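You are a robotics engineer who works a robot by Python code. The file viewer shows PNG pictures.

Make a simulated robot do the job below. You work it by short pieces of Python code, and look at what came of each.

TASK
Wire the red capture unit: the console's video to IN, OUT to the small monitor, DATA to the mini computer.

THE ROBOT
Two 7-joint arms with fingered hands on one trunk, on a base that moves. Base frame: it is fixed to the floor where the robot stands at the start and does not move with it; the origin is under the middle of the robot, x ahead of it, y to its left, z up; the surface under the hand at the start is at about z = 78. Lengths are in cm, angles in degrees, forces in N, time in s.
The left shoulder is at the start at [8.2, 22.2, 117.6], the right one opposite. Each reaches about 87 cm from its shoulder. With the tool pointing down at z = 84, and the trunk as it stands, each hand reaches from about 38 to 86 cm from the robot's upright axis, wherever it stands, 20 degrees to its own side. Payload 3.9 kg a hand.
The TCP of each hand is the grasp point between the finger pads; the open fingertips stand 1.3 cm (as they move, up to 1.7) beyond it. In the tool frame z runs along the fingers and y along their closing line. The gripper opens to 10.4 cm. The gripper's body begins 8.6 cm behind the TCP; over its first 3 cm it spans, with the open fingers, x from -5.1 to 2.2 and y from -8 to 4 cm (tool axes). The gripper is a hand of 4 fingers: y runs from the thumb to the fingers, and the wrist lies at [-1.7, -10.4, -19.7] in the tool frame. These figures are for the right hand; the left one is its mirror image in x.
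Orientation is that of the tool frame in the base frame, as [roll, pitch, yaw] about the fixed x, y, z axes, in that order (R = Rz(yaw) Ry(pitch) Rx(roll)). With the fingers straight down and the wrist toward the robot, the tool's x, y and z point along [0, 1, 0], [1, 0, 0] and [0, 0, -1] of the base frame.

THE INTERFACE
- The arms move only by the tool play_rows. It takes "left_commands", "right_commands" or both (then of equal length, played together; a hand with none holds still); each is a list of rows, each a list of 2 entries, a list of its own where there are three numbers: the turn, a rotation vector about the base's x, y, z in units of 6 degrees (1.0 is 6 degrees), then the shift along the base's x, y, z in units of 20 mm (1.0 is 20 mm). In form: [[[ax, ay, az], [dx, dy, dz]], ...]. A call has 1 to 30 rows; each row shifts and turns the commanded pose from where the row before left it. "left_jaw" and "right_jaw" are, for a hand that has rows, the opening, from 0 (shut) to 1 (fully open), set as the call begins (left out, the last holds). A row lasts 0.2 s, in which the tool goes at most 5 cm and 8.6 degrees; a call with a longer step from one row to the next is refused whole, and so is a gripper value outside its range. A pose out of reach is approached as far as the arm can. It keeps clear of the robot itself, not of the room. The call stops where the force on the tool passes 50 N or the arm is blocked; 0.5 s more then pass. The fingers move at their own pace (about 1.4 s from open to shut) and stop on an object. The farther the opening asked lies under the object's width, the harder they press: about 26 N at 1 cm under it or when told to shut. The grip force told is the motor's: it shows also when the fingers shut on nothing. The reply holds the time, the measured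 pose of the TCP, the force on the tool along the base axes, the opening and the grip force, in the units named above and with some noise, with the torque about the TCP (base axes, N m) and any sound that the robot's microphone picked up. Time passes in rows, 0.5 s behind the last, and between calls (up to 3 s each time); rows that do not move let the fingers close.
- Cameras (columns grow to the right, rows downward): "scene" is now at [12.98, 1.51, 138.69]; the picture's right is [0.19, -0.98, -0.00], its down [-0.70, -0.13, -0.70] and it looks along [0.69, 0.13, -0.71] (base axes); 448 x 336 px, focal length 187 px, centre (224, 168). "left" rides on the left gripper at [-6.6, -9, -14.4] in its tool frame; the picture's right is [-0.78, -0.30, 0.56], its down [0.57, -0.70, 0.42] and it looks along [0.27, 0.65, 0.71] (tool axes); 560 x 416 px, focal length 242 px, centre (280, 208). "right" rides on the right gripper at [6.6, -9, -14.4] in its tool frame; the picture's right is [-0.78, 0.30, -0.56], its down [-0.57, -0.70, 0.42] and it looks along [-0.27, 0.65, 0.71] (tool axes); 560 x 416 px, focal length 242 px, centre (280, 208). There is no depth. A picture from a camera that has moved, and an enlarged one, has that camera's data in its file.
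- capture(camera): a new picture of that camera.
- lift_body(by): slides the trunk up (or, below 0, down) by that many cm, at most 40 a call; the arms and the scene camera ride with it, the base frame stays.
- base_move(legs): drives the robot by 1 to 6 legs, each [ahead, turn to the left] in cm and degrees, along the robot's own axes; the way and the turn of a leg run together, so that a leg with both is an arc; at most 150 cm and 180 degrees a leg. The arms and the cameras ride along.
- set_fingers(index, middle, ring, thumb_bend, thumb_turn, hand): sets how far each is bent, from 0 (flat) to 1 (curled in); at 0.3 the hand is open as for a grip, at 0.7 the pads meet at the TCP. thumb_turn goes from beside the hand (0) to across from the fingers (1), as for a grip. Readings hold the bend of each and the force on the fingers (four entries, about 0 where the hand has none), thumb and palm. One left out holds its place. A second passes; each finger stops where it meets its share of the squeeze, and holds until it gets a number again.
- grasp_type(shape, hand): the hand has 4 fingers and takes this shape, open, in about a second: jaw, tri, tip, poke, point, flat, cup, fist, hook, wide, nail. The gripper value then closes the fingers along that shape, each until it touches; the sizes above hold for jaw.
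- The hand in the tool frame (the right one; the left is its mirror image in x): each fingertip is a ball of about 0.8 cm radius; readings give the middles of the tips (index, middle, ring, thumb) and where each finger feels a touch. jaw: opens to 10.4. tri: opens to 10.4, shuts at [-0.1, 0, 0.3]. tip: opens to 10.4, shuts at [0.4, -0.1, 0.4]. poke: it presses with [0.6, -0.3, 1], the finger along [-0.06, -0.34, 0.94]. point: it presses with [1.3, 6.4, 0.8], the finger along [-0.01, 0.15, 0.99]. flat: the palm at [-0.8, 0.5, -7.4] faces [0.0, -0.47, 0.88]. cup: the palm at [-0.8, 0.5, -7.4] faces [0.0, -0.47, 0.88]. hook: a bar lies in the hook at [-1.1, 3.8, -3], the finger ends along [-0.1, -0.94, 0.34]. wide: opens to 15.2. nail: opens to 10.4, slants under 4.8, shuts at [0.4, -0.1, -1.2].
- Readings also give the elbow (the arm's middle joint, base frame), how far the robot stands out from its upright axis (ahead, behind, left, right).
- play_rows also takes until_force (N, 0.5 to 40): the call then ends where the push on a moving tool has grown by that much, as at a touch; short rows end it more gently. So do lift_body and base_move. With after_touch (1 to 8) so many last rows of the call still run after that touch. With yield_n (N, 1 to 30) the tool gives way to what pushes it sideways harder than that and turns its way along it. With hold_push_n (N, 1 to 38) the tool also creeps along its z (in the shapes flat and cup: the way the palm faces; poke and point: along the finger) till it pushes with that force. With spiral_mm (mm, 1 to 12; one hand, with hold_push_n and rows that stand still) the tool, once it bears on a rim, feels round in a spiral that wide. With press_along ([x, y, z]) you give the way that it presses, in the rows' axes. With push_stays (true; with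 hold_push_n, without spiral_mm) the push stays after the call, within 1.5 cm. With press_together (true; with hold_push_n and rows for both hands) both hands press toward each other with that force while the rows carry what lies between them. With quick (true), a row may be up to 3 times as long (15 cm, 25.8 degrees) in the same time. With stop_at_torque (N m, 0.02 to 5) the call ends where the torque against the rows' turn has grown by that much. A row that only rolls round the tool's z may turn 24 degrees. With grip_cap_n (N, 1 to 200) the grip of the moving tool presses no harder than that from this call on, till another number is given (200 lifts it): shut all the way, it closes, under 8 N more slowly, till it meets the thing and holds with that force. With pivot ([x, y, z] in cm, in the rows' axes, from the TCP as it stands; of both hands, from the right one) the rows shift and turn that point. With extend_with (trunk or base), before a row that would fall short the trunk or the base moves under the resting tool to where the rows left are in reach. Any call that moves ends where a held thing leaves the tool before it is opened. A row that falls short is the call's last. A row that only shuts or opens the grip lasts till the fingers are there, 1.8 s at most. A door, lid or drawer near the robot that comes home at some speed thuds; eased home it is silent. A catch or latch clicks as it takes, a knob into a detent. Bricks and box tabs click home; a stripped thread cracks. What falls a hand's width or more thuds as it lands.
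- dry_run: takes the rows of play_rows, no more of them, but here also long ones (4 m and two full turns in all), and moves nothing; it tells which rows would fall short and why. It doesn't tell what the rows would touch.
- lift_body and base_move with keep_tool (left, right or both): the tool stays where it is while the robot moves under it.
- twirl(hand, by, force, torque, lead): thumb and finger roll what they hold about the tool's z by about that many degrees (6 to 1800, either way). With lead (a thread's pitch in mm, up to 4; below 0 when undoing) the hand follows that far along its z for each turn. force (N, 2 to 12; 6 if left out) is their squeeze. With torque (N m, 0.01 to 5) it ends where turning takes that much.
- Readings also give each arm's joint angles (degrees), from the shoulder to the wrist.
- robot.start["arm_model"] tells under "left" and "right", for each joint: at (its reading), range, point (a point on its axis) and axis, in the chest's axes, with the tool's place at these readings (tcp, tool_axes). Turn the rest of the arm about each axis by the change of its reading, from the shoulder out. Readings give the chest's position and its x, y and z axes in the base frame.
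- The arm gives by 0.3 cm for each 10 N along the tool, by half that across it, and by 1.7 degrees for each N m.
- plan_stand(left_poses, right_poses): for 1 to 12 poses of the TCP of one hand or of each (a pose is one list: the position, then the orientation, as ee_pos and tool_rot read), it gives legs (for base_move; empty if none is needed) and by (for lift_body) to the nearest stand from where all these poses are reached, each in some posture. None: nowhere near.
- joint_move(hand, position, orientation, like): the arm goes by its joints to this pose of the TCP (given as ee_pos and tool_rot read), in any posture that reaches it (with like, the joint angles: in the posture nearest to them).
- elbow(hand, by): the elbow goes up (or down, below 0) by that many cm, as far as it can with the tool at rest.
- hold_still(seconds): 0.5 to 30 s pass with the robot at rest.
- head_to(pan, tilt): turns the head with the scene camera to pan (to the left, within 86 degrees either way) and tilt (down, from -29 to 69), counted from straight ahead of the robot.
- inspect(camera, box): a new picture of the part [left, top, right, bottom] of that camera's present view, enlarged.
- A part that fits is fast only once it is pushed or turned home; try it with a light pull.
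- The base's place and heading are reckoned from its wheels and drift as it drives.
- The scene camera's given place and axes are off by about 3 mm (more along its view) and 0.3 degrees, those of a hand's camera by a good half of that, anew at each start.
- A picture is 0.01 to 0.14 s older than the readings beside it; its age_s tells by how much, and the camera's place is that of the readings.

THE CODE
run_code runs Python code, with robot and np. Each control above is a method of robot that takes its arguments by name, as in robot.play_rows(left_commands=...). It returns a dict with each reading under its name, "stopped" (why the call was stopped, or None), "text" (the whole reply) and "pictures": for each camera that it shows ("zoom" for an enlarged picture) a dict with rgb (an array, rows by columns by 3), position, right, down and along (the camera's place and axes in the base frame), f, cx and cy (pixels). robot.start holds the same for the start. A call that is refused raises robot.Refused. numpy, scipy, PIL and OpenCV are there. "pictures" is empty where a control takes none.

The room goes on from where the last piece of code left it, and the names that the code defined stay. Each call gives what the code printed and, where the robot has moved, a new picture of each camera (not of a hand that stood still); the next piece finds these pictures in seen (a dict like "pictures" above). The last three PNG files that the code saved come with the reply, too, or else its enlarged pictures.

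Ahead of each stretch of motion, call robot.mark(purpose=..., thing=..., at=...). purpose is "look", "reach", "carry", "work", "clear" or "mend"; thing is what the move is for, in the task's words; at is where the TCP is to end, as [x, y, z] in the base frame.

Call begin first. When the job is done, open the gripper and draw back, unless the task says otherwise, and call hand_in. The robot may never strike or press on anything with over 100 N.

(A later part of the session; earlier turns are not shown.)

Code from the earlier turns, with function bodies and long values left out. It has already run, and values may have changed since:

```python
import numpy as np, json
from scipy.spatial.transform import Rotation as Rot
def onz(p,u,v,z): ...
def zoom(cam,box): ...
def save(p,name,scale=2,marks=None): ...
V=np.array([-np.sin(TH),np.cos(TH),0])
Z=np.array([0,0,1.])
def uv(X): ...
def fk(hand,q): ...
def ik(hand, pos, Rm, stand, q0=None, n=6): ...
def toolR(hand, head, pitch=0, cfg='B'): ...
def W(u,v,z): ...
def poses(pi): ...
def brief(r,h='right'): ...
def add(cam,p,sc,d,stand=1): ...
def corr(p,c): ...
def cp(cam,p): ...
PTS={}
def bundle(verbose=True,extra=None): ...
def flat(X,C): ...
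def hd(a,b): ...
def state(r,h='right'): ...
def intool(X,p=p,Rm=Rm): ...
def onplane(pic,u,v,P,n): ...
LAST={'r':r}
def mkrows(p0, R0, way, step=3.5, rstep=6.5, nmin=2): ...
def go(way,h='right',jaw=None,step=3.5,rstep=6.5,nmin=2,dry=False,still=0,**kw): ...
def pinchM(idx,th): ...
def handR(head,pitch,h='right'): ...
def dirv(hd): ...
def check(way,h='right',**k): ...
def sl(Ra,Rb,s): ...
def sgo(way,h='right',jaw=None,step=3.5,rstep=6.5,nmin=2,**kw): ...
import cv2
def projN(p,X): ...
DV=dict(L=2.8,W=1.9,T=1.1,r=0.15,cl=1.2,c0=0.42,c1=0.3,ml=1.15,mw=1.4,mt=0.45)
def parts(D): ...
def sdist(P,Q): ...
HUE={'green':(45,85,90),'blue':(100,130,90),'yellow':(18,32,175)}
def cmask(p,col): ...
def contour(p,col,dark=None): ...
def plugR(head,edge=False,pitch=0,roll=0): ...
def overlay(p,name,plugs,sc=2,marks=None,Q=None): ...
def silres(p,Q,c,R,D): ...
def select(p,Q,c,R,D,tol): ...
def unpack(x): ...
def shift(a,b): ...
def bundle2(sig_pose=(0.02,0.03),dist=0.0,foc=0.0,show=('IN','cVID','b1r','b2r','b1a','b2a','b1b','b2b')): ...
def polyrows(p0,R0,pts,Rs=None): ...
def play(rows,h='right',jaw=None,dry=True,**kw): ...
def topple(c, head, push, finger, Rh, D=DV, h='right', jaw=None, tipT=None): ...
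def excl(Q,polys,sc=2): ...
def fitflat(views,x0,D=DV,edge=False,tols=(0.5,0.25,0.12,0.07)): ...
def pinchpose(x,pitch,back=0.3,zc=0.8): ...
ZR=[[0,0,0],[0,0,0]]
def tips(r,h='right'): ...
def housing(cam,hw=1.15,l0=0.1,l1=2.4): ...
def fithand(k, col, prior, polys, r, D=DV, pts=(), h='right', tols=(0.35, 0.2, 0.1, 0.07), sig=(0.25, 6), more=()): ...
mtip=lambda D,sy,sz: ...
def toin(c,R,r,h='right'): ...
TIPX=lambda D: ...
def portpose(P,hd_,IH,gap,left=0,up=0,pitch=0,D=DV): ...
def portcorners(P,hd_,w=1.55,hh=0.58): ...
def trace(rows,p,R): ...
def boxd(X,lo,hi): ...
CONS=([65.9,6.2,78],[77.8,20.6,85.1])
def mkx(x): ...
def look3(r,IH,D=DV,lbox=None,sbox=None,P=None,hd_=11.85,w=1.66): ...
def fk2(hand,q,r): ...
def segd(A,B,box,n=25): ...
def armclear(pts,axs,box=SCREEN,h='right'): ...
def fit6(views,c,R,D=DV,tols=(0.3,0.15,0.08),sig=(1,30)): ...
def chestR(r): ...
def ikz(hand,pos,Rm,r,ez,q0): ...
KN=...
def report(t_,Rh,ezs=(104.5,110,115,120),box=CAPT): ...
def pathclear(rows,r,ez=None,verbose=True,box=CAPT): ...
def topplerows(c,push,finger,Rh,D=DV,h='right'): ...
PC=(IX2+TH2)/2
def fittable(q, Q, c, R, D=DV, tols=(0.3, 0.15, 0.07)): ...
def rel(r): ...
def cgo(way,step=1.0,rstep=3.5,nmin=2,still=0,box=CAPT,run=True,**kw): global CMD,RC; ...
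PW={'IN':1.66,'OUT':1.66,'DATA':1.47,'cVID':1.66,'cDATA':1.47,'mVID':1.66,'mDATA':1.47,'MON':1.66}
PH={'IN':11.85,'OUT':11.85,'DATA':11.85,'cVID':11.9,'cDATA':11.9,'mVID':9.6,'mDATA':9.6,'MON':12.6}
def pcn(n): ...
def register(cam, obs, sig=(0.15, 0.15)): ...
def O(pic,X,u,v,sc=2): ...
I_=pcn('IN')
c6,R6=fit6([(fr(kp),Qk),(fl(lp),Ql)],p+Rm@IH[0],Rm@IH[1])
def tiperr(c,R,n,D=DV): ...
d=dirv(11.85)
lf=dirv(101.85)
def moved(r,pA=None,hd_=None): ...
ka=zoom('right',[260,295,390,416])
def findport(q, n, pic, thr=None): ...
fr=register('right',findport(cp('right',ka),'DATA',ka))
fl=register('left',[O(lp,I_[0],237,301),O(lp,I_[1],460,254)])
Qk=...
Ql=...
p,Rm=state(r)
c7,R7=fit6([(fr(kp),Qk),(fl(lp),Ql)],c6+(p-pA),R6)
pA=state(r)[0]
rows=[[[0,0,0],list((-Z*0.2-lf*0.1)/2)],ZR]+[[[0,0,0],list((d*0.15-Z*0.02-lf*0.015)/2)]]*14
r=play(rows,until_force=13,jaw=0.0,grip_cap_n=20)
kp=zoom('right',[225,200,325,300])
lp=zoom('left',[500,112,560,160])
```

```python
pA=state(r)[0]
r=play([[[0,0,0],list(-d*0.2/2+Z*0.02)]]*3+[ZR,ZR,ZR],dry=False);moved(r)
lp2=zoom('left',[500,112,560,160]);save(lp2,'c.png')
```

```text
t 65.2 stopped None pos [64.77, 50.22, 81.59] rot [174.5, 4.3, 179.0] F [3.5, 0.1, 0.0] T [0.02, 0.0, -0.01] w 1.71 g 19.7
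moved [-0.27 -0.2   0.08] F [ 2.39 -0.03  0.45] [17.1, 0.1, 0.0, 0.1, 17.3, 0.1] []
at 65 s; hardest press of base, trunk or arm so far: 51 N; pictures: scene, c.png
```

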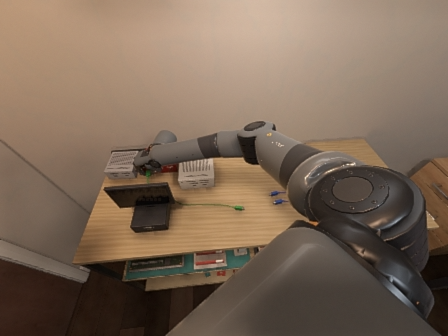

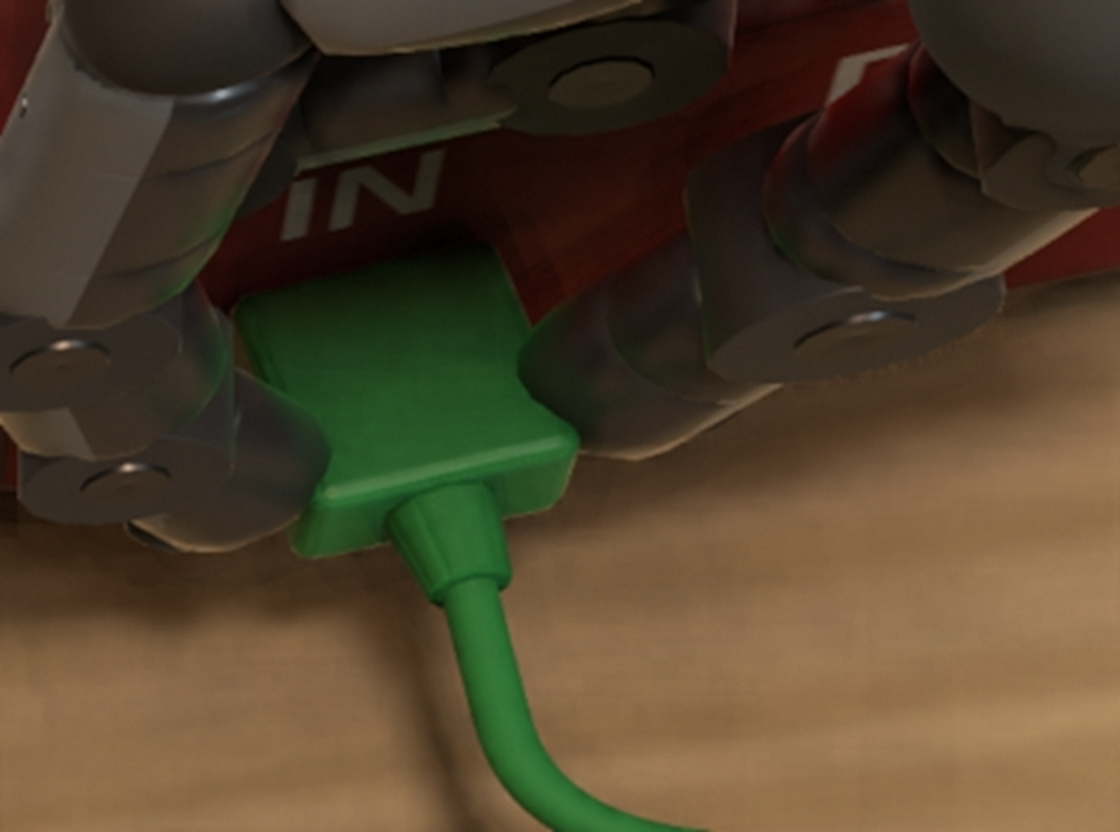

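```python
TABZ=78.15
sg=zoom('scene',[225,196,255,220]);qs=cp('scene',sg);Qs=contour(sg,'green')
X0=onz(cp('scene',seen['scene']),239,208,79.1);print(X0)
xx,pl=fitflat([(qs,Qs)],[X0[0],X0[1],-92],edge=True,tols=(1,0.5,0.25,0.12));print(uv(pl[0]));overlay(qs,'a.png',[pl],2.5,Q=Qs)
G2=xx
for pi in (25,30,35):
    Rh=handR(11.9,pi);t_=PTS['cVID']-dirv(11.9)*1.85+Z*0.3-Rh@PC;print(pi,min(boxd(t_+Rh@h,*CONS) for h in KN), min(boxd(t_+Rh@(a+(b-a)*s_),*CONS) for a,b in((KN[5],KN[7]),(KN[1],KN[3])) for s_ in np.linspace(0,1,9)))
CMD,RC=state(r)
Rg=handR(G2[2],33);tg=np.array([G2[0],G2[1],85.0])+dirv(G2[2]+90)*1.0-Rg@PC
way=[(CMD+Z*2.5-d*0.3,RC),(W(72,28,89.5),RC),(W(66,14,90.5),sl(RC,Rg,0.3)),(W(58,2,88.5),sl(RC,Rg,0.8)),(tg,Rg)]
o=cgo(way,step=3,rstep=6.5,run=False,box=CONS);print(o.round(1));print(check(way,step=3))
```

```text
[53.64  9.99 79.1 ]
fit [ 53.57  10.07 -91.86] sd 0.013 237
[54.47 -2.24 79.12]
25 0.11061611369272839 0.11061611369272839
30 0.4650931338640582 0.4650931338640582
35 0.8369639539373481 0.8369639539373481
min cam,knuckle,forearm,disc,wrist [5.24 7.11 5.64 5.42 5.79] 23
[[74.3 34.4 82.7  5.4 10.9  5.6  5.4  8. ]
 [74.  34.3 84.6  5.2 12.1  6.3  5.8  8.4]
 [73.5 32.7 86.9  5.6 12.2  7.2  6.3  8.9]
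 [72.7 30.  88.8  6.1 10.9  8.   7.1  9.5]
 [71.8 27.5 89.6  5.8  9.6  8.3  7.4  9.7]
 [70.8 24.8 89.9  5.3  8.3  8.   7.3  9.2]
 [69.6 21.9 90.2  5.6  7.6  8.7  8.3  9.4]
 [68.4 19.1 90.3  6.4  7.6 10.   9.9 10.1]
 [67.2 16.4 90.5  7.3  7.7 11.3 11.6 11.1]
 [66.1 14.2 90.5  7.9  7.8 12.3 13.1 11.8]
 [65.1 12.4 90.5  8.3  7.7 13.1 14.2 12.2]
 [64.1 10.7 90.4  8.4  7.6 13.7 15.2 12.5]
 [63.1  9.3 90.2  8.4  7.4 14.2 16.1 12.6]
 [62.2  7.9 90.   8.2  7.3 14.6 16.8 12.6]
 [61.2  6.6 89.8  8.   7.2 14.8 17.5 12.3]
 [60.3  5.4 89.5  7.7  7.1 15.1 18.2 11.7]
 [59.4  4.2 89.1  7.4  7.2 15.2 18.7 11. ]
 [58.6  2.9 88.8  7.1  7.6 15.3 19.2 10.2]
 [57.7  1.5 88.3  6.8  8.4 15.5 19.8  9.4]
 [56.9  0.2 87.6  6.6  9.4 15.8 20.8  8.1]
 [56.2 -1.2 86.7  6.  10.5 15.7 21.2  6.9]
 [55.6 -2.2 85.9  5.6 11.4 15.4 21.3  6.1]
 [55.4 -2.6 85.5  5.5 11.9 15.3 21.3  5.8]]
(True, 23, 'every row is in reach\nright fingertips at the last pose, as now bent (base frame): [[55.8, 10.1, 84.9], [53.9, 12.2, 90.7], [53.2, 11.0, 92.3], [52.9, 9.9, 85.1]]')
at 65 s; hardest press of base, trunk or arm so far: 51 N; pictures: scene, a.png
```

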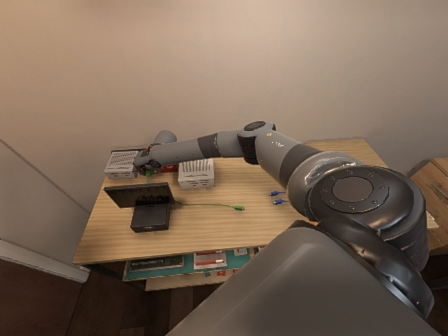

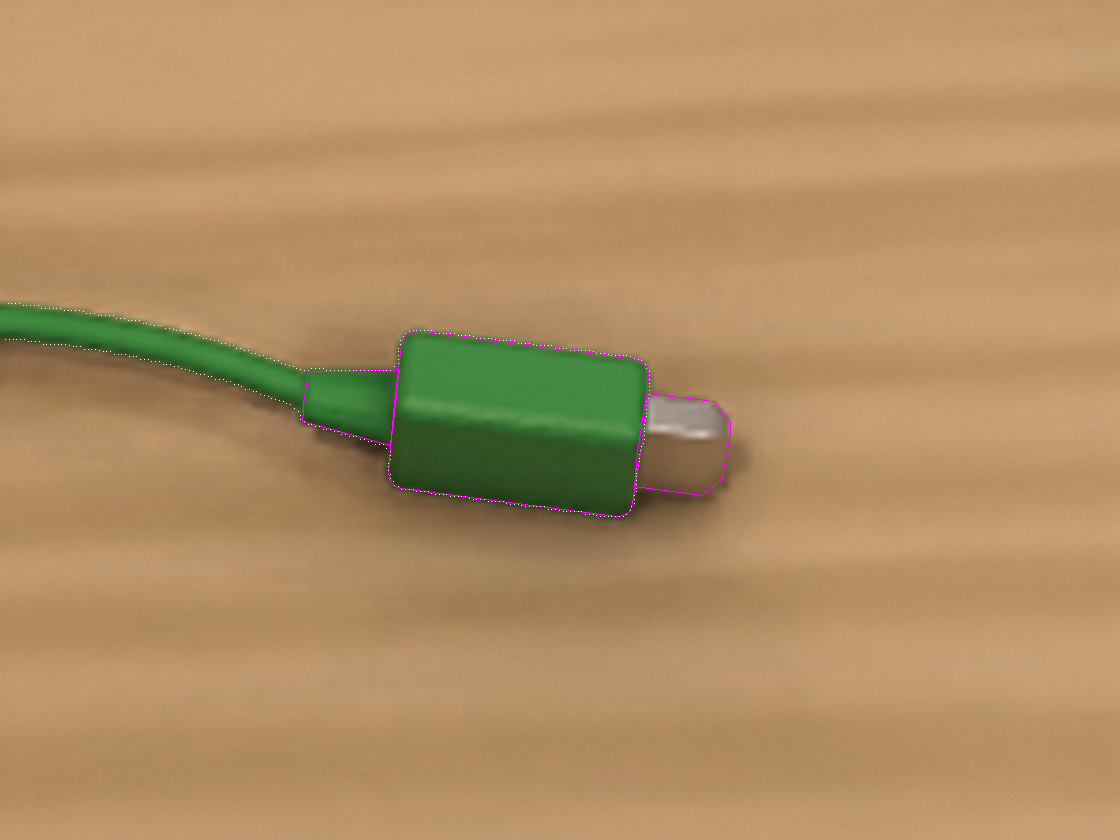

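```python
robot.mark(purpose='clear',thing='green video plug in IN',at=list(CMD+Z*2.5))
r=play([[[0,0,0],list(d*0.1/2)],ZR],jaw=0.4,dry=False);CMD=CMD+d*0.1
robot.mark(purpose='reach',thing="green video plug for the console's VIDEO",at=list(tg))
r=cgo(way,step=3,rstep=6.5,box=CONS);tips(r);print(CMD,r['right_elbow'],r['right_joint angles'])
kd=zoom('right',[170,220,290,330]);qk=cp('right',kd);Qk=contour(kd,'green')
xx,pl=fitflat([(qk,Qk)],G2,edge=True);overlay(qk,'a.png',[pl],Q=Qk)
save(zoom('scene',[130,145,200,195]),'b.png',2.5)
```

```text
t 66.1 stopped None pos [64.7, 50.18, 81.43] rot [174.6, 4.2, 179.1] F [0.0, 0.3, -0.1] T [-0.02, -0.02, 0.0] w 2.28 g 0.1
min cam,knuckle,forearm,disc,wrist [5.23 7.11 5.67 5.47 5.8 ] 23
t 71.3 stopped None pos [54.56, 9.89, 85.43] rot [170.2, 31.8, 73.0] F [0.6, 0.3, -0.3] T [-0.02, -0.02, 0.01] w 4.02 g 0.0
tips [array([57.46,  9.73, 84.93]), array([51.68, 10.31, 84.7 ])] [0.0, 0.0, 0.0, 0.1, 0.0, 0.0] [[0.86, 2.77, 0.54], [-1.11, -0.43, -4.62], [-2.96, -0.73, -5.4], [0.01, -2.98, 0.35]]
[54.57  9.9  85.54] [56.9, -5.74, 118.86] [56.3, 64.5, -101.0, 128.6, 45.6, -115.4, 135.1]
fit [ 53.53  10.22 -91.81] sd 0.014 244
at 71 s; hardest press of base, trunk or arm so far: 51 N; pictures: scene, right, a.png, b.png
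```

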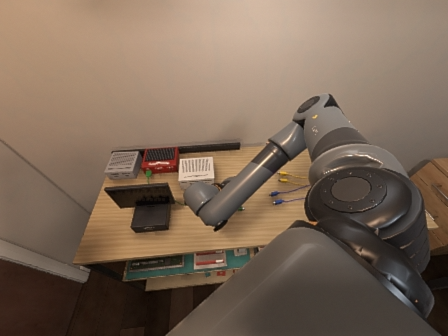

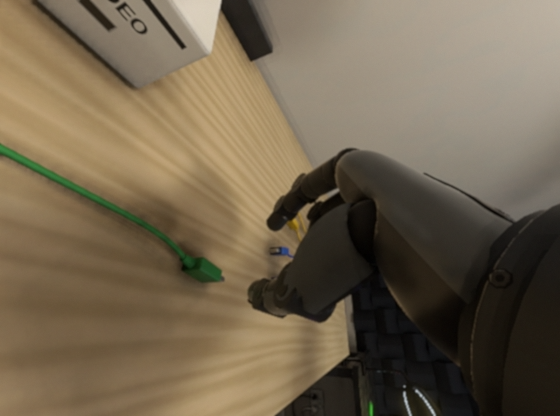

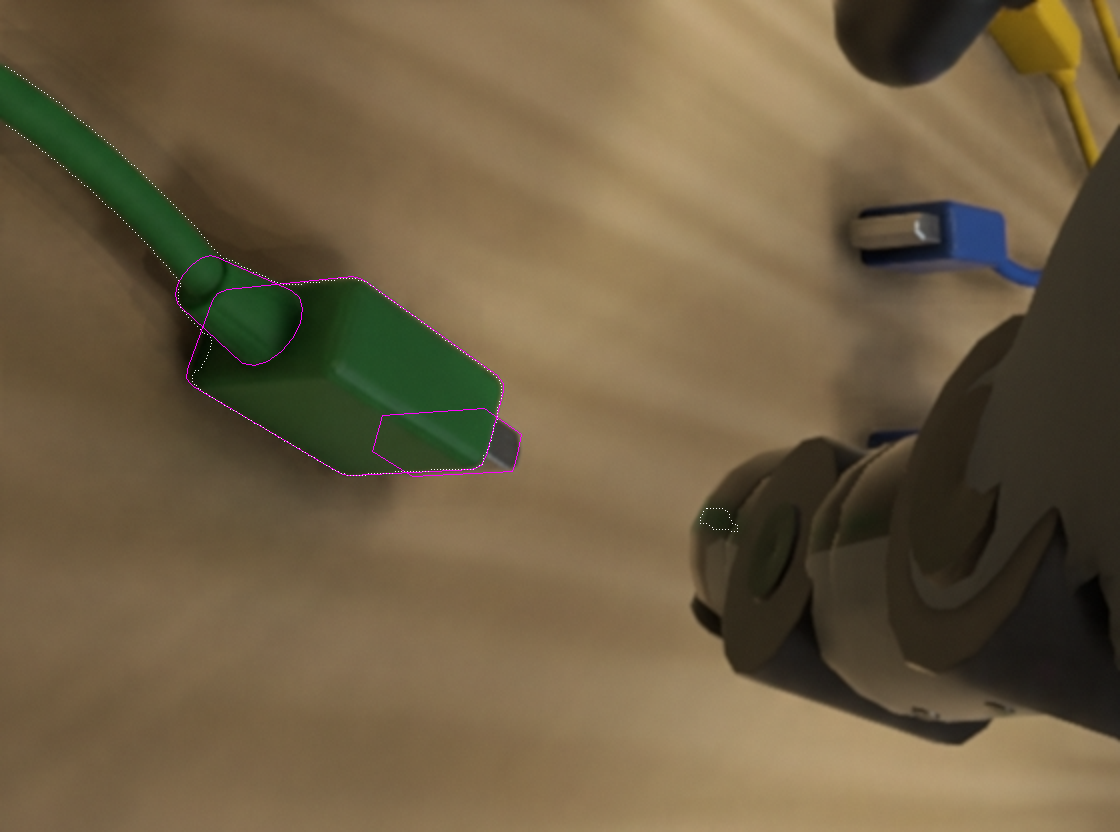

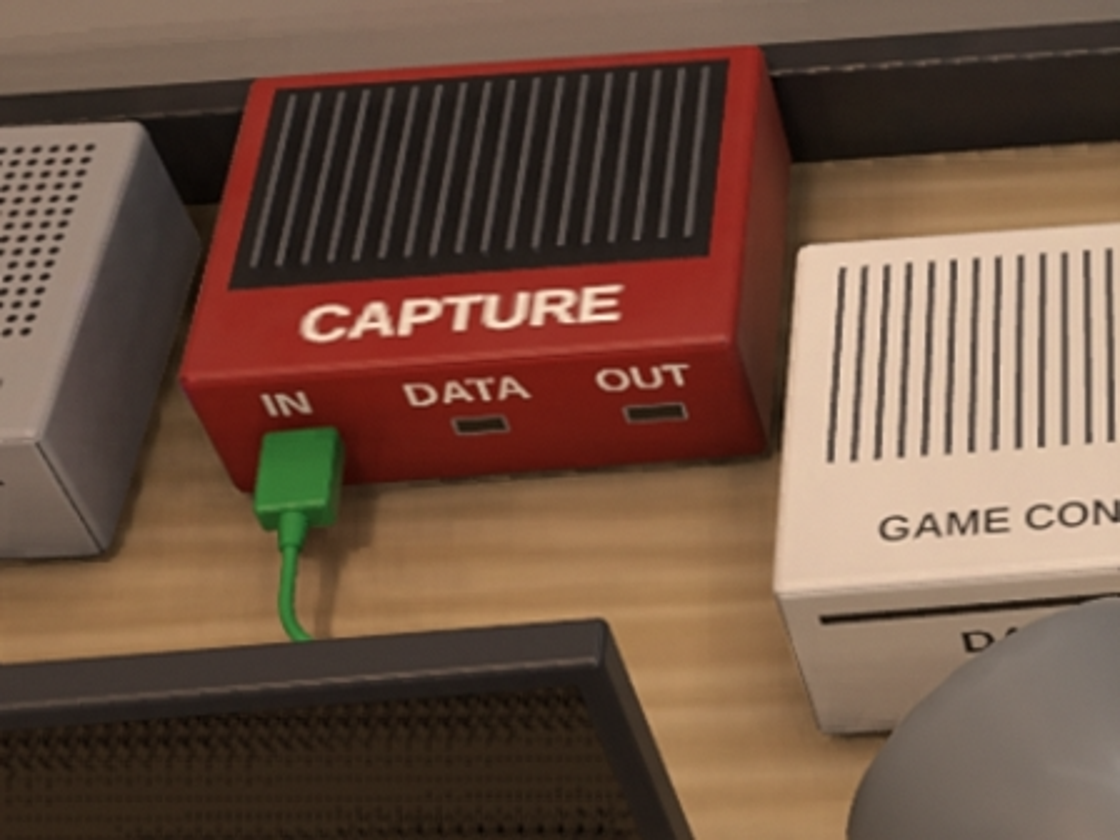

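```python
def arcpts(c,push,t,Rh,D=DV,end=56):
    base=np.array([c[0],c[1],TABZ])+push*D['T']/2;n=D['T']+0.78; s=D['W']*0.73
    arc=[(-n-0.35,s-0.1)]+[(-n*np.cos(a)+s*np.sin(a),n*np.sin(a)+s*np.cos(a)) for a in np.radians(np.linspace(0,end,5))]
    return [base+push*a+Z*b-Rh@t for a,b in arc]
def ctopple(c,push,finger,Rh,D=DV,end=56,**kw):
    global CMD,RC
    t=np.array(LAST['r']['right_fingertips'][finger]);pts=arcpts(c,push,t,Rh,D,end)
    rows=mkrows(CMD,RC,[(pts[0]+Z*1.8,Rh),(pts[0],Rh)],step=1.6)+polyrows(pts[0],Rh,pts[1:])
    o=pathclear(rows,LAST['r'],verbose=False);print(o.min(0)[3:]);assert o[:,[3,5,6,7]].min()>1
    robot.mark(purpose='work',thing=kw.pop('thing'),at=list(pts[-1]))
    r=play(rows,**kw);CMD,RC=(pts[-1],Rh) if not r['stopped'] else state(r);return r
G2=xx
r=ctopple(G2,dirv(G2[2]+90),3,handR(G2[2],33),thing='green video plug (lay it flat)');print(r['right_joint angles'])
kd=zoom('right',[200,200,320,320]);qk=cp('right',kd);save(kd,'a.png')
```

```text
[ 4.91 29.87 13.9  19.75  4.71]
t 73.9 stopped None pos [57.03, 9.72, 81.07] rot [170.4, 31.9, 73.2] F [1.2, 0.0, 0.0] T [-0.05, -0.01, 0.01] w 4.02 g 0.1
[60.1, 60.9, -109.3, 119.8, 45.5, -106.5, 135.4]
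at 74 s; hardest press of base, trunk or arm so far: 51 N; pictures: scene, right, a.png
```

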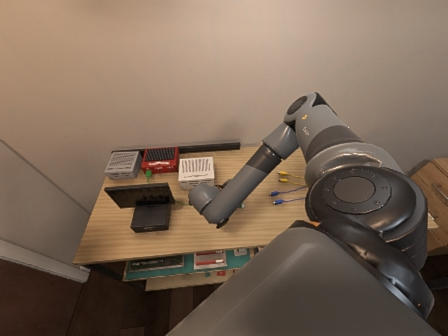

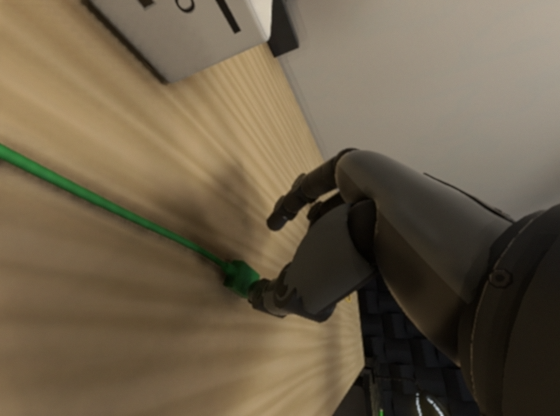

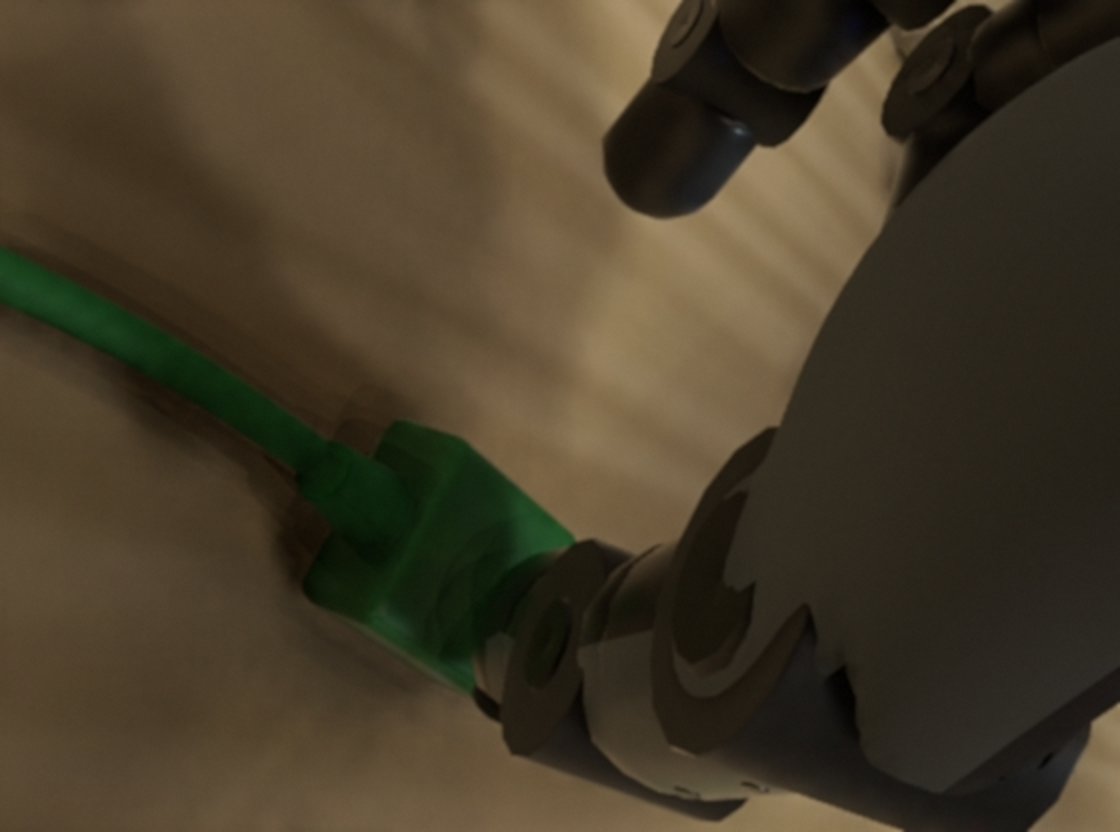

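```python
Qk=excl(contour(kd,'green'),[[(465,700),(470,620),(510,565),(585,535),(1120,500),(1120,832),(465,832)]])
for r0 in (0,20):
    cd,Rd=fittable(qk,Qk,np.array([55.0,10.2,0]),plugR(-92,roll=r0),tols=(0.5,0.25,0.12,0.07))
overlay(qk,'a.png',[(cd,Rd,DV)],Q=Qk)
p,Rm=state(r);print(Rd.T@(p+Rm@np.array(r['right_fingertips'][3])-cd))
```

```text
fit [ 54.91   9.98 -91.17  17.72] sd 0.029 182
fit [ 54.91   9.97 -91.17  17.53] sd 0.029 183
[-0.15 -0.31  1.57]
at 74 s; hardest press of base, trunk or arm so far: 51 N; pictures: a.png
```

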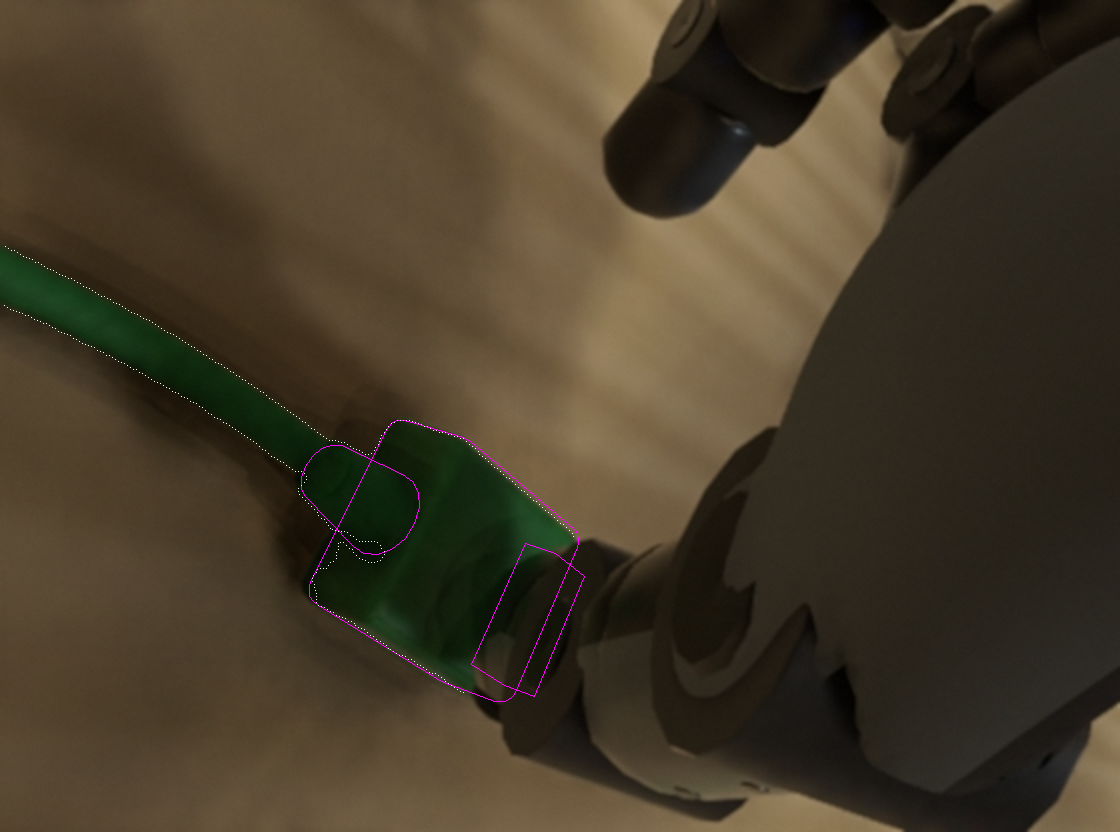

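```python
def pivot_of(c,R,D=DV):
    cs=[c+R@np.array([0,a*D['W']/2,b*D['T']/2]) for a in(-1,1) for b in(-1,1)];return min(cs,key=lambda x:x[2])
hg=-91.2;piv=pivot_of(cd,Rd);push=dirv(hg+90);print(piv,cd)
Rh=handR(hg,33)
def pin(x,z,back=0.5,R_=None): return np.array([piv[0],piv[1],TABZ+z])+push*x-dirv(hg)*back-(Rh if R_ is None else R_)@PC
robot.mark(purpose='reach',thing='green video plug',at=list(pin(0.97,0.85)))
r=cgo([(pin(1.3,2.5),Rh),(pin(0.7,2.0),Rh),(pin(0.7,1.42),Rh)],step=0.9,jaw=0.3);tips(r);print(CMD)
r=play([ZR],jaw=0.0,grip_cap_n=4,dry=False);tips(r)
kd=zoom('right',[225,200,325,300]);save(kd,'a.png')
```

```text
[54.14  9.99 78.15] [54.91  9.97 78.95]
min cam,knuckle,forearm,disc,wrist [ 4.75 29.75 13.94 19.84  4.52] 6
t 75.7 stopped None pos [54.76, 10.3, 79.93] rot [170.5, 32.0, 73.8] F [0.0, -0.5, 0.0] T [0.01, 0.0, 0.04] w 2.97 g 0.1
tips [array([57.1 , 10.37, 79.35]), array([52.38, 10.61, 79.34])] [0.1, 0.0, 0.0, 0.1, 0.1, 0.0] [[0.92, 2.18, 0.48], [-1.05, -0.31, -4.53], [-2.96, -0.73, -5.4], [0.0, -2.45, 0.29]]
[54.85 10.33 80.11]
t 77.2 stopped None pos [54.77, 10.3, 79.98] rot [170.5, 32.0, 73.9] F [-0.1, 0.3, 0.3] T [-0.01, 0.02, -0.02] w 1.72 g 2.5
tips [array([56.4 , 10.5 , 79.44]), array([53.41, 10.44, 79.64])] [1.8, 0.0, 0.0, 0.0, 1.6, 0.1] [[0.83, 1.47, 0.36], [-1.08, -0.36, -5.04], [-2.98, -0.76, -5.85], [-0.02, -1.4, 0.19]]
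at 77 s; hardest press of base, trunk or arm so far: 51 N; pictures: scene, right, a.png
```

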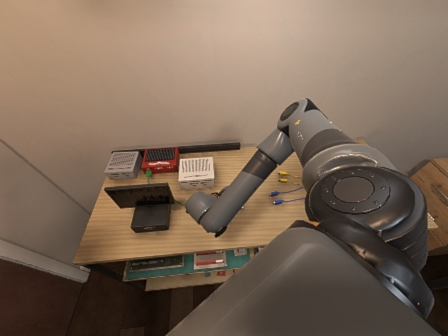

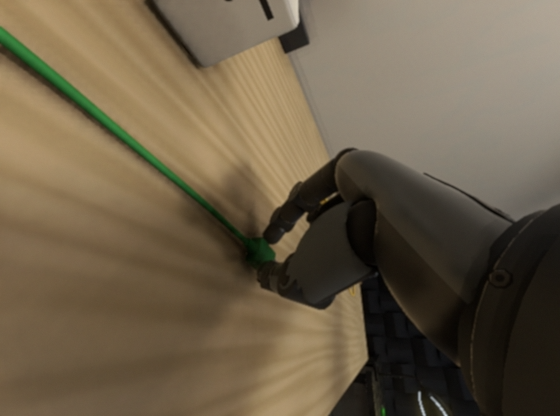

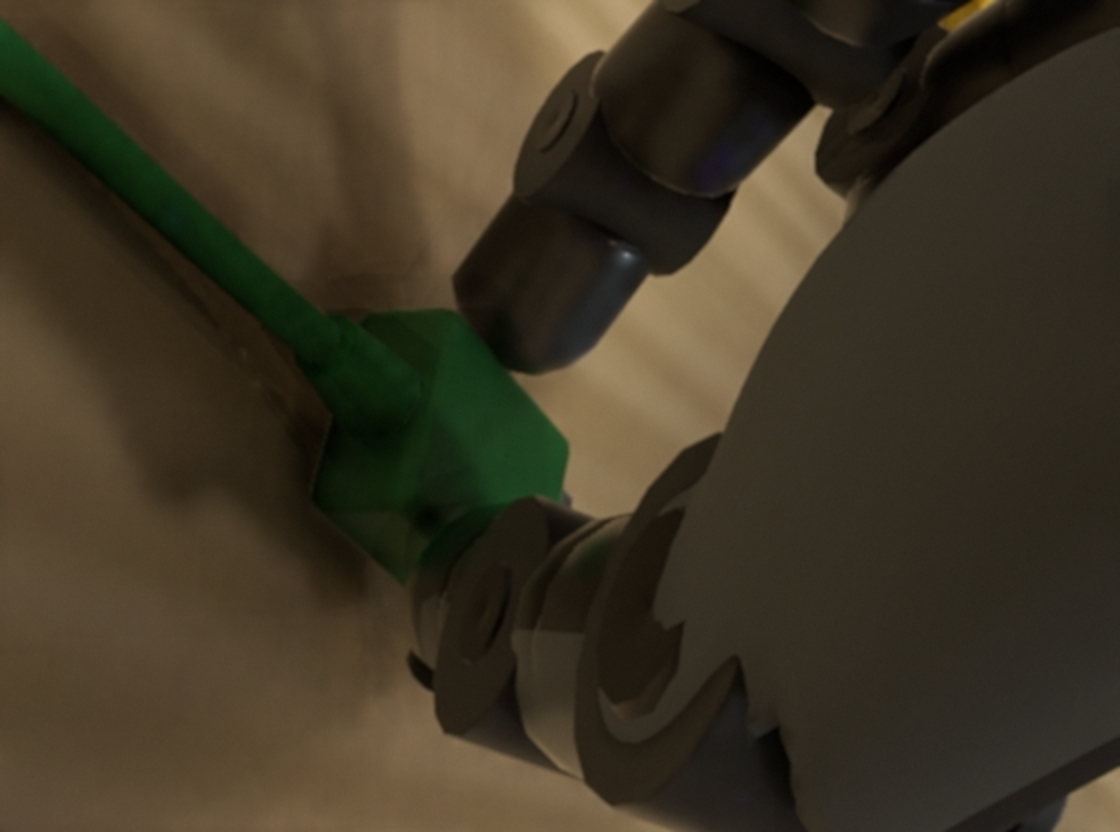

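```python
ax=dirv(hg)
Rs=[Rot.from_rotvec(-ax*np.radians(a)).as_matrix()@RC for a in (0.5,1,1.5,1.5,1.5,1.5,1.5,1.5)]
pts_=[CMD-Z*0.22*(i+1)+push*0.09*min(i+1,3) for i in range(8)]
r=play(polyrows(CMD,RC,pts_,Rs),until_force=12);tips(r);print(r.get('right_touch'))
kd=zoom('right',[225,200,325,300]);qk=cp('right',kd)
FPX=[[(450,305),(460,200),(700,200),(600,370),(540,385),(495,365)],[(405,590),(415,545),(470,505),(530,490),(600,510),(700,430),(1120,430),(1120,832),(400,832)]]
Qk=excl(contour(kd,'green'),FPX)
cd,Rd=fittable(qk,Qk,np.array([55.1,10.0,0]),plugR(hg,roll=1),tols=(0.5,0.25,0.12,0.07))
def intips(r,c,R):
    p,Rm=state(r);print('tips in plug',[R.T@(p+Rm@np.array(r['right_fingertips'][i])-c) for i in (0,3)],'touch',[R.T@(p+Rm@np.array(t)-c) for t in (r.get('right_touch') or []) if t is not None])
intips(r,cd,Rd);overlay(qk,'a.png',[(cd,Rd,DV)],Q=Qk)
```

```text
t 78.7 stopped stopped in row 5 (right hand): the force on the tool changed by as much as was asked; the commanded pose now lies on the row's line, as far along as the tool got pos [54.87, 10.44, 79.73] rot [172.7, 32.2, 75.0] F [-2.2, 0.5, 3.4] T [-0.01, 0.04, 0.03] w 1.57 g 3.8
tips [array([56.48, 10.64, 79.14]), array([53.43, 10.45, 79.41])] [2.7, 0.1, 0.0, 0.0, 6.5, 0.1] [[0.83, 1.47, 0.36], [-1.11, -0.25, -5.43], [-2.91, -0.59, -6.03], [-0.14, -1.44, 0.28]]
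[[0.73, 0.94, 0.37], None, None, [0.1, -1.02, 0.63]]
fit [ 54.66  10.23 -92.3   -6.93] sd 0.031 138
tips in plug [array([-0.49,  1.75,  0.57]), array([-0.17, -1.3 ,  0.47])] touch [array([-0.48,  1.21,  0.49]), array([-0.12, -0.8 ,  0.15])]
at 79 s; hardest press of base, trunk or arm so far: 51 N; pictures: scene, a.png
```

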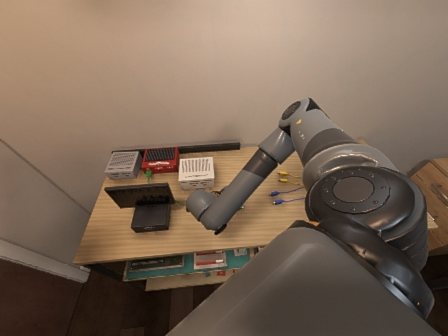

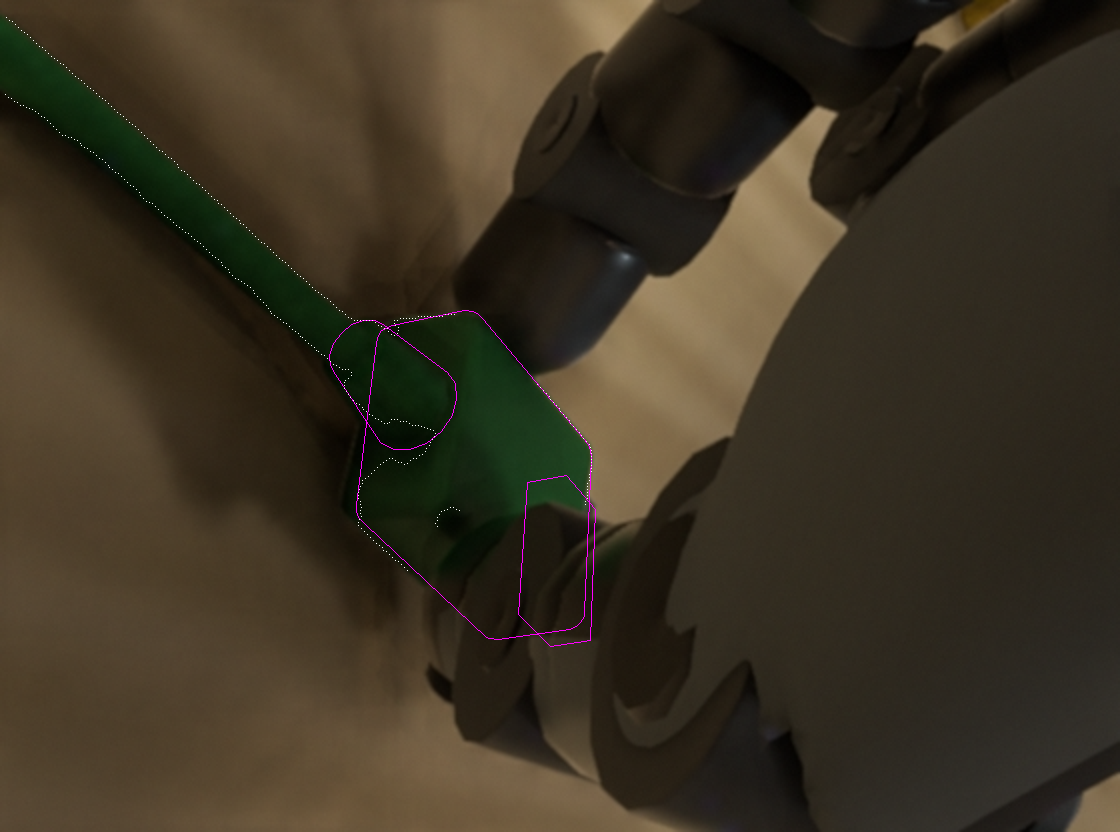

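```python
def cmask(p,col):
    hsv=cv2.cvtColor(cv2.GaussianBlur(np.asarray(p['rgb']).astype(np.uint8),(0,0),0.7),cv2.COLOR_RGB2HSV); a,b,s=HUE[col]
    if col=='green': a=32;s=70
    return ((hsv[...,0]>=a)&(hsv[...,0]<=b)&(hsv[...,1]>s)&(hsv[...,2]>9)).astype(np.uint8)
CMD,RC=state(r);CMD=CMD-Z*0.25
pts_=[CMD-Z*0.25*(i+1)-push*0.04*(i+1) for i in range(4)]
Rs=[Rot.from_rotvec(ax*np.radians(a)).as_matrix()@RC for a in (0.3,0.6,0.9,1.0)]
r=play(polyrows(CMD,RC,pts_,Rs)+[ZR,ZR],jaw=0.178,grip_cap_n=15);CMD=pts_[-1];RC=Rs[-1];tips(r);print(r.get('right_touch'),r.get('right_mean force'))
kd=zoom('right',[225,200,325,300]);qk=cp('right',kd)
Qk=excl(contour(kd,'green'),FPX)
cd,Rd=fittable(qk,Qk,np.array([54.9,10.1,0]),plugR(hg,roll=1),tols=(0.5,0.25,0.12,0.07))
intips(r,cd,Rd);overlay(qk,'a.png',[(cd,Rd,DV)],Q=Qk)
```

```text
t 80.0 stopped None pos [54.75, 10.48, 79.48] rot [170.2, 31.7, 73.5] F [-1.4, -3.1, 25.4] T [0.0, -0.39, -0.05] w 1.93 g 0.1
tips [array([56.41, 10.61, 79.08]), array([53.04, 10.45, 79.13])] [24.6, 0.0, 0.0, 0.0, 1.7, 0.0] [[0.72, 1.53, 0.29], [-1.11, -0.25, -5.43], [-2.91, -0.59, -6.03], [-0.25, -1.7, 0.28]]
[[1.15, 1.55, 1.22], None, None, [-0.12, -0.94, 0.27]] [-0.38, -3.26, 23.85]
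fit [ 54.69  10.27 -91.6   -2.26] sd 0.014 127
tips in plug [array([-0.39,  1.69,  0.43]), array([-0.13, -1.67,  0.35])] touch [array([-0.23,  1.88, -0.57]), array([-0.12, -0.9 ,  0.43])]
at 80 s; hardest press of base, trunk or arm so far: 51 N; pictures: scene, right, a.png
```

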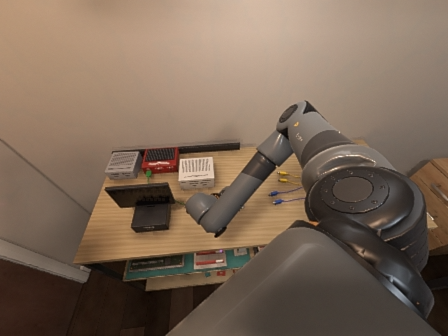

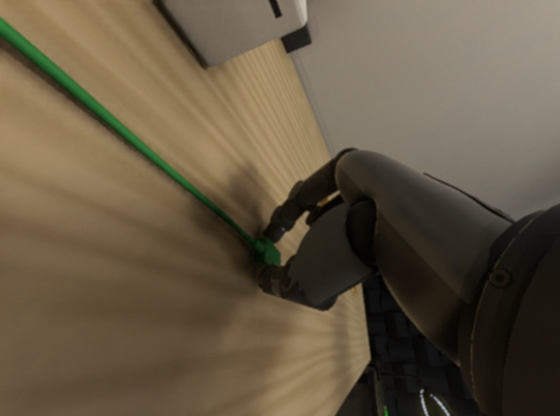

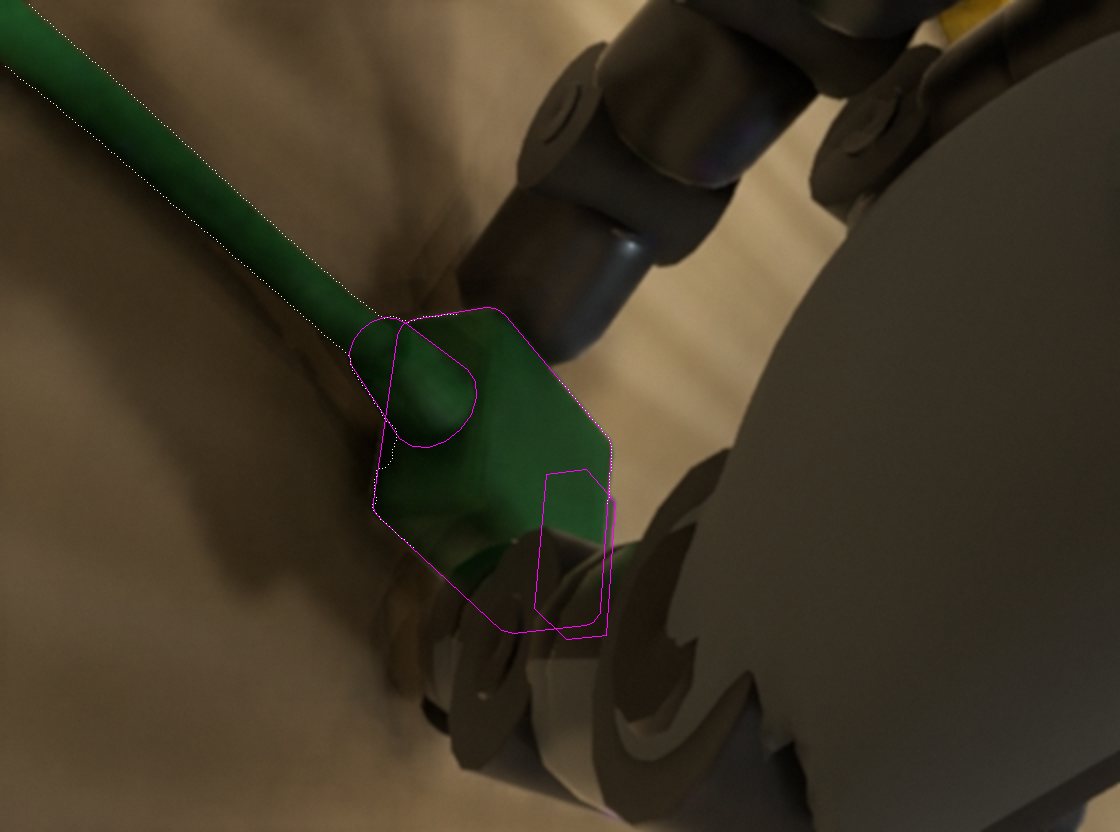

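```python
IH=toin(cd,Rd,r)
r=play([[[0,0,0],[0,0,0.2]],ZR],jaw=0.0,grip_cap_n=14,dry=False);CMD=CMD+Z*0.4;tips(r)
t_,Rh=portpose(PTS['cVID'],11.9,IH,1.3,-2.2,0)
p,Rm=state(r)
way=[(p+Z*2.0+V*0.3,sl(RC,Rh,0.04)),(W(58.5,2.5,82.5),sl(RC,Rh,0.55)),(t_,Rh)]
robot.mark(purpose='carry',thing="green video plug to the console's VIDEO",at=list(t_))
r=cgo(way,step=2,rstep=6.5,box=CONS);tips(r);print(t_,r.get('right_touch'),r['right_elbow'])
kp=zoom('right',[225,200,325,300]);save(kp,'a.png')
kw_=zoom('right',[170,100,370,330]);save(kw_,'b.png')
sp=zoom('scene',[175,165,235,210]);save(sp,'c.png',2.5)
```

```text
t 80.9 stopped None pos [54.79, 10.47, 79.49] rot [170.5, 31.8, 73.7] F [0.4, -2.5, 16.1] T [-0.01, -0.34, -0.06] w 1.8 g 14.4
tips [array([56.45, 10.6 , 79.08]), array([53.34, 10.43, 79.32])] [27.5, 0.0, 0.0, 0.0, 11.4, 0.1] [[0.72, 1.53, 0.29], [-1.11, -0.25, -5.43], [-2.91, -0.59, -6.03], [-0.29, -1.42, 0.15]]
min cam,knuckle,forearm,disc,wrist [ 5.35  2.15 14.82 21.12  4.81] 19
t 85.1 stopped None pos [58.72, 21.75, 81.58] rot [167.2, 31.2, 175.5] F [-0.1, -0.3, -0.4] T [0.03, 0.02, 0.01] w 1.88 g 6.8
tips [array([58.2 , 23.43, 81.17]), array([59.1 , 20.35, 81.21])] [4.9, 0.0, 0.1, 0.1, 4.9, 0.0] [[0.77, 1.59, 0.38], [-1.06, -0.2, -5.7], [-3.08, -0.37, -6.41], [-0.23, -1.46, 0.25]]
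[58.57 21.99 81.57] [[0.67, 1.04, 0.37], None, None, [-0.02, -0.83, 0.19]] [56.36, -12.08, 123.89]
at 85 s; hardest press of base, trunk or arm so far: 51 N; pictures: scene, right, a.png, b.png, c.png
```

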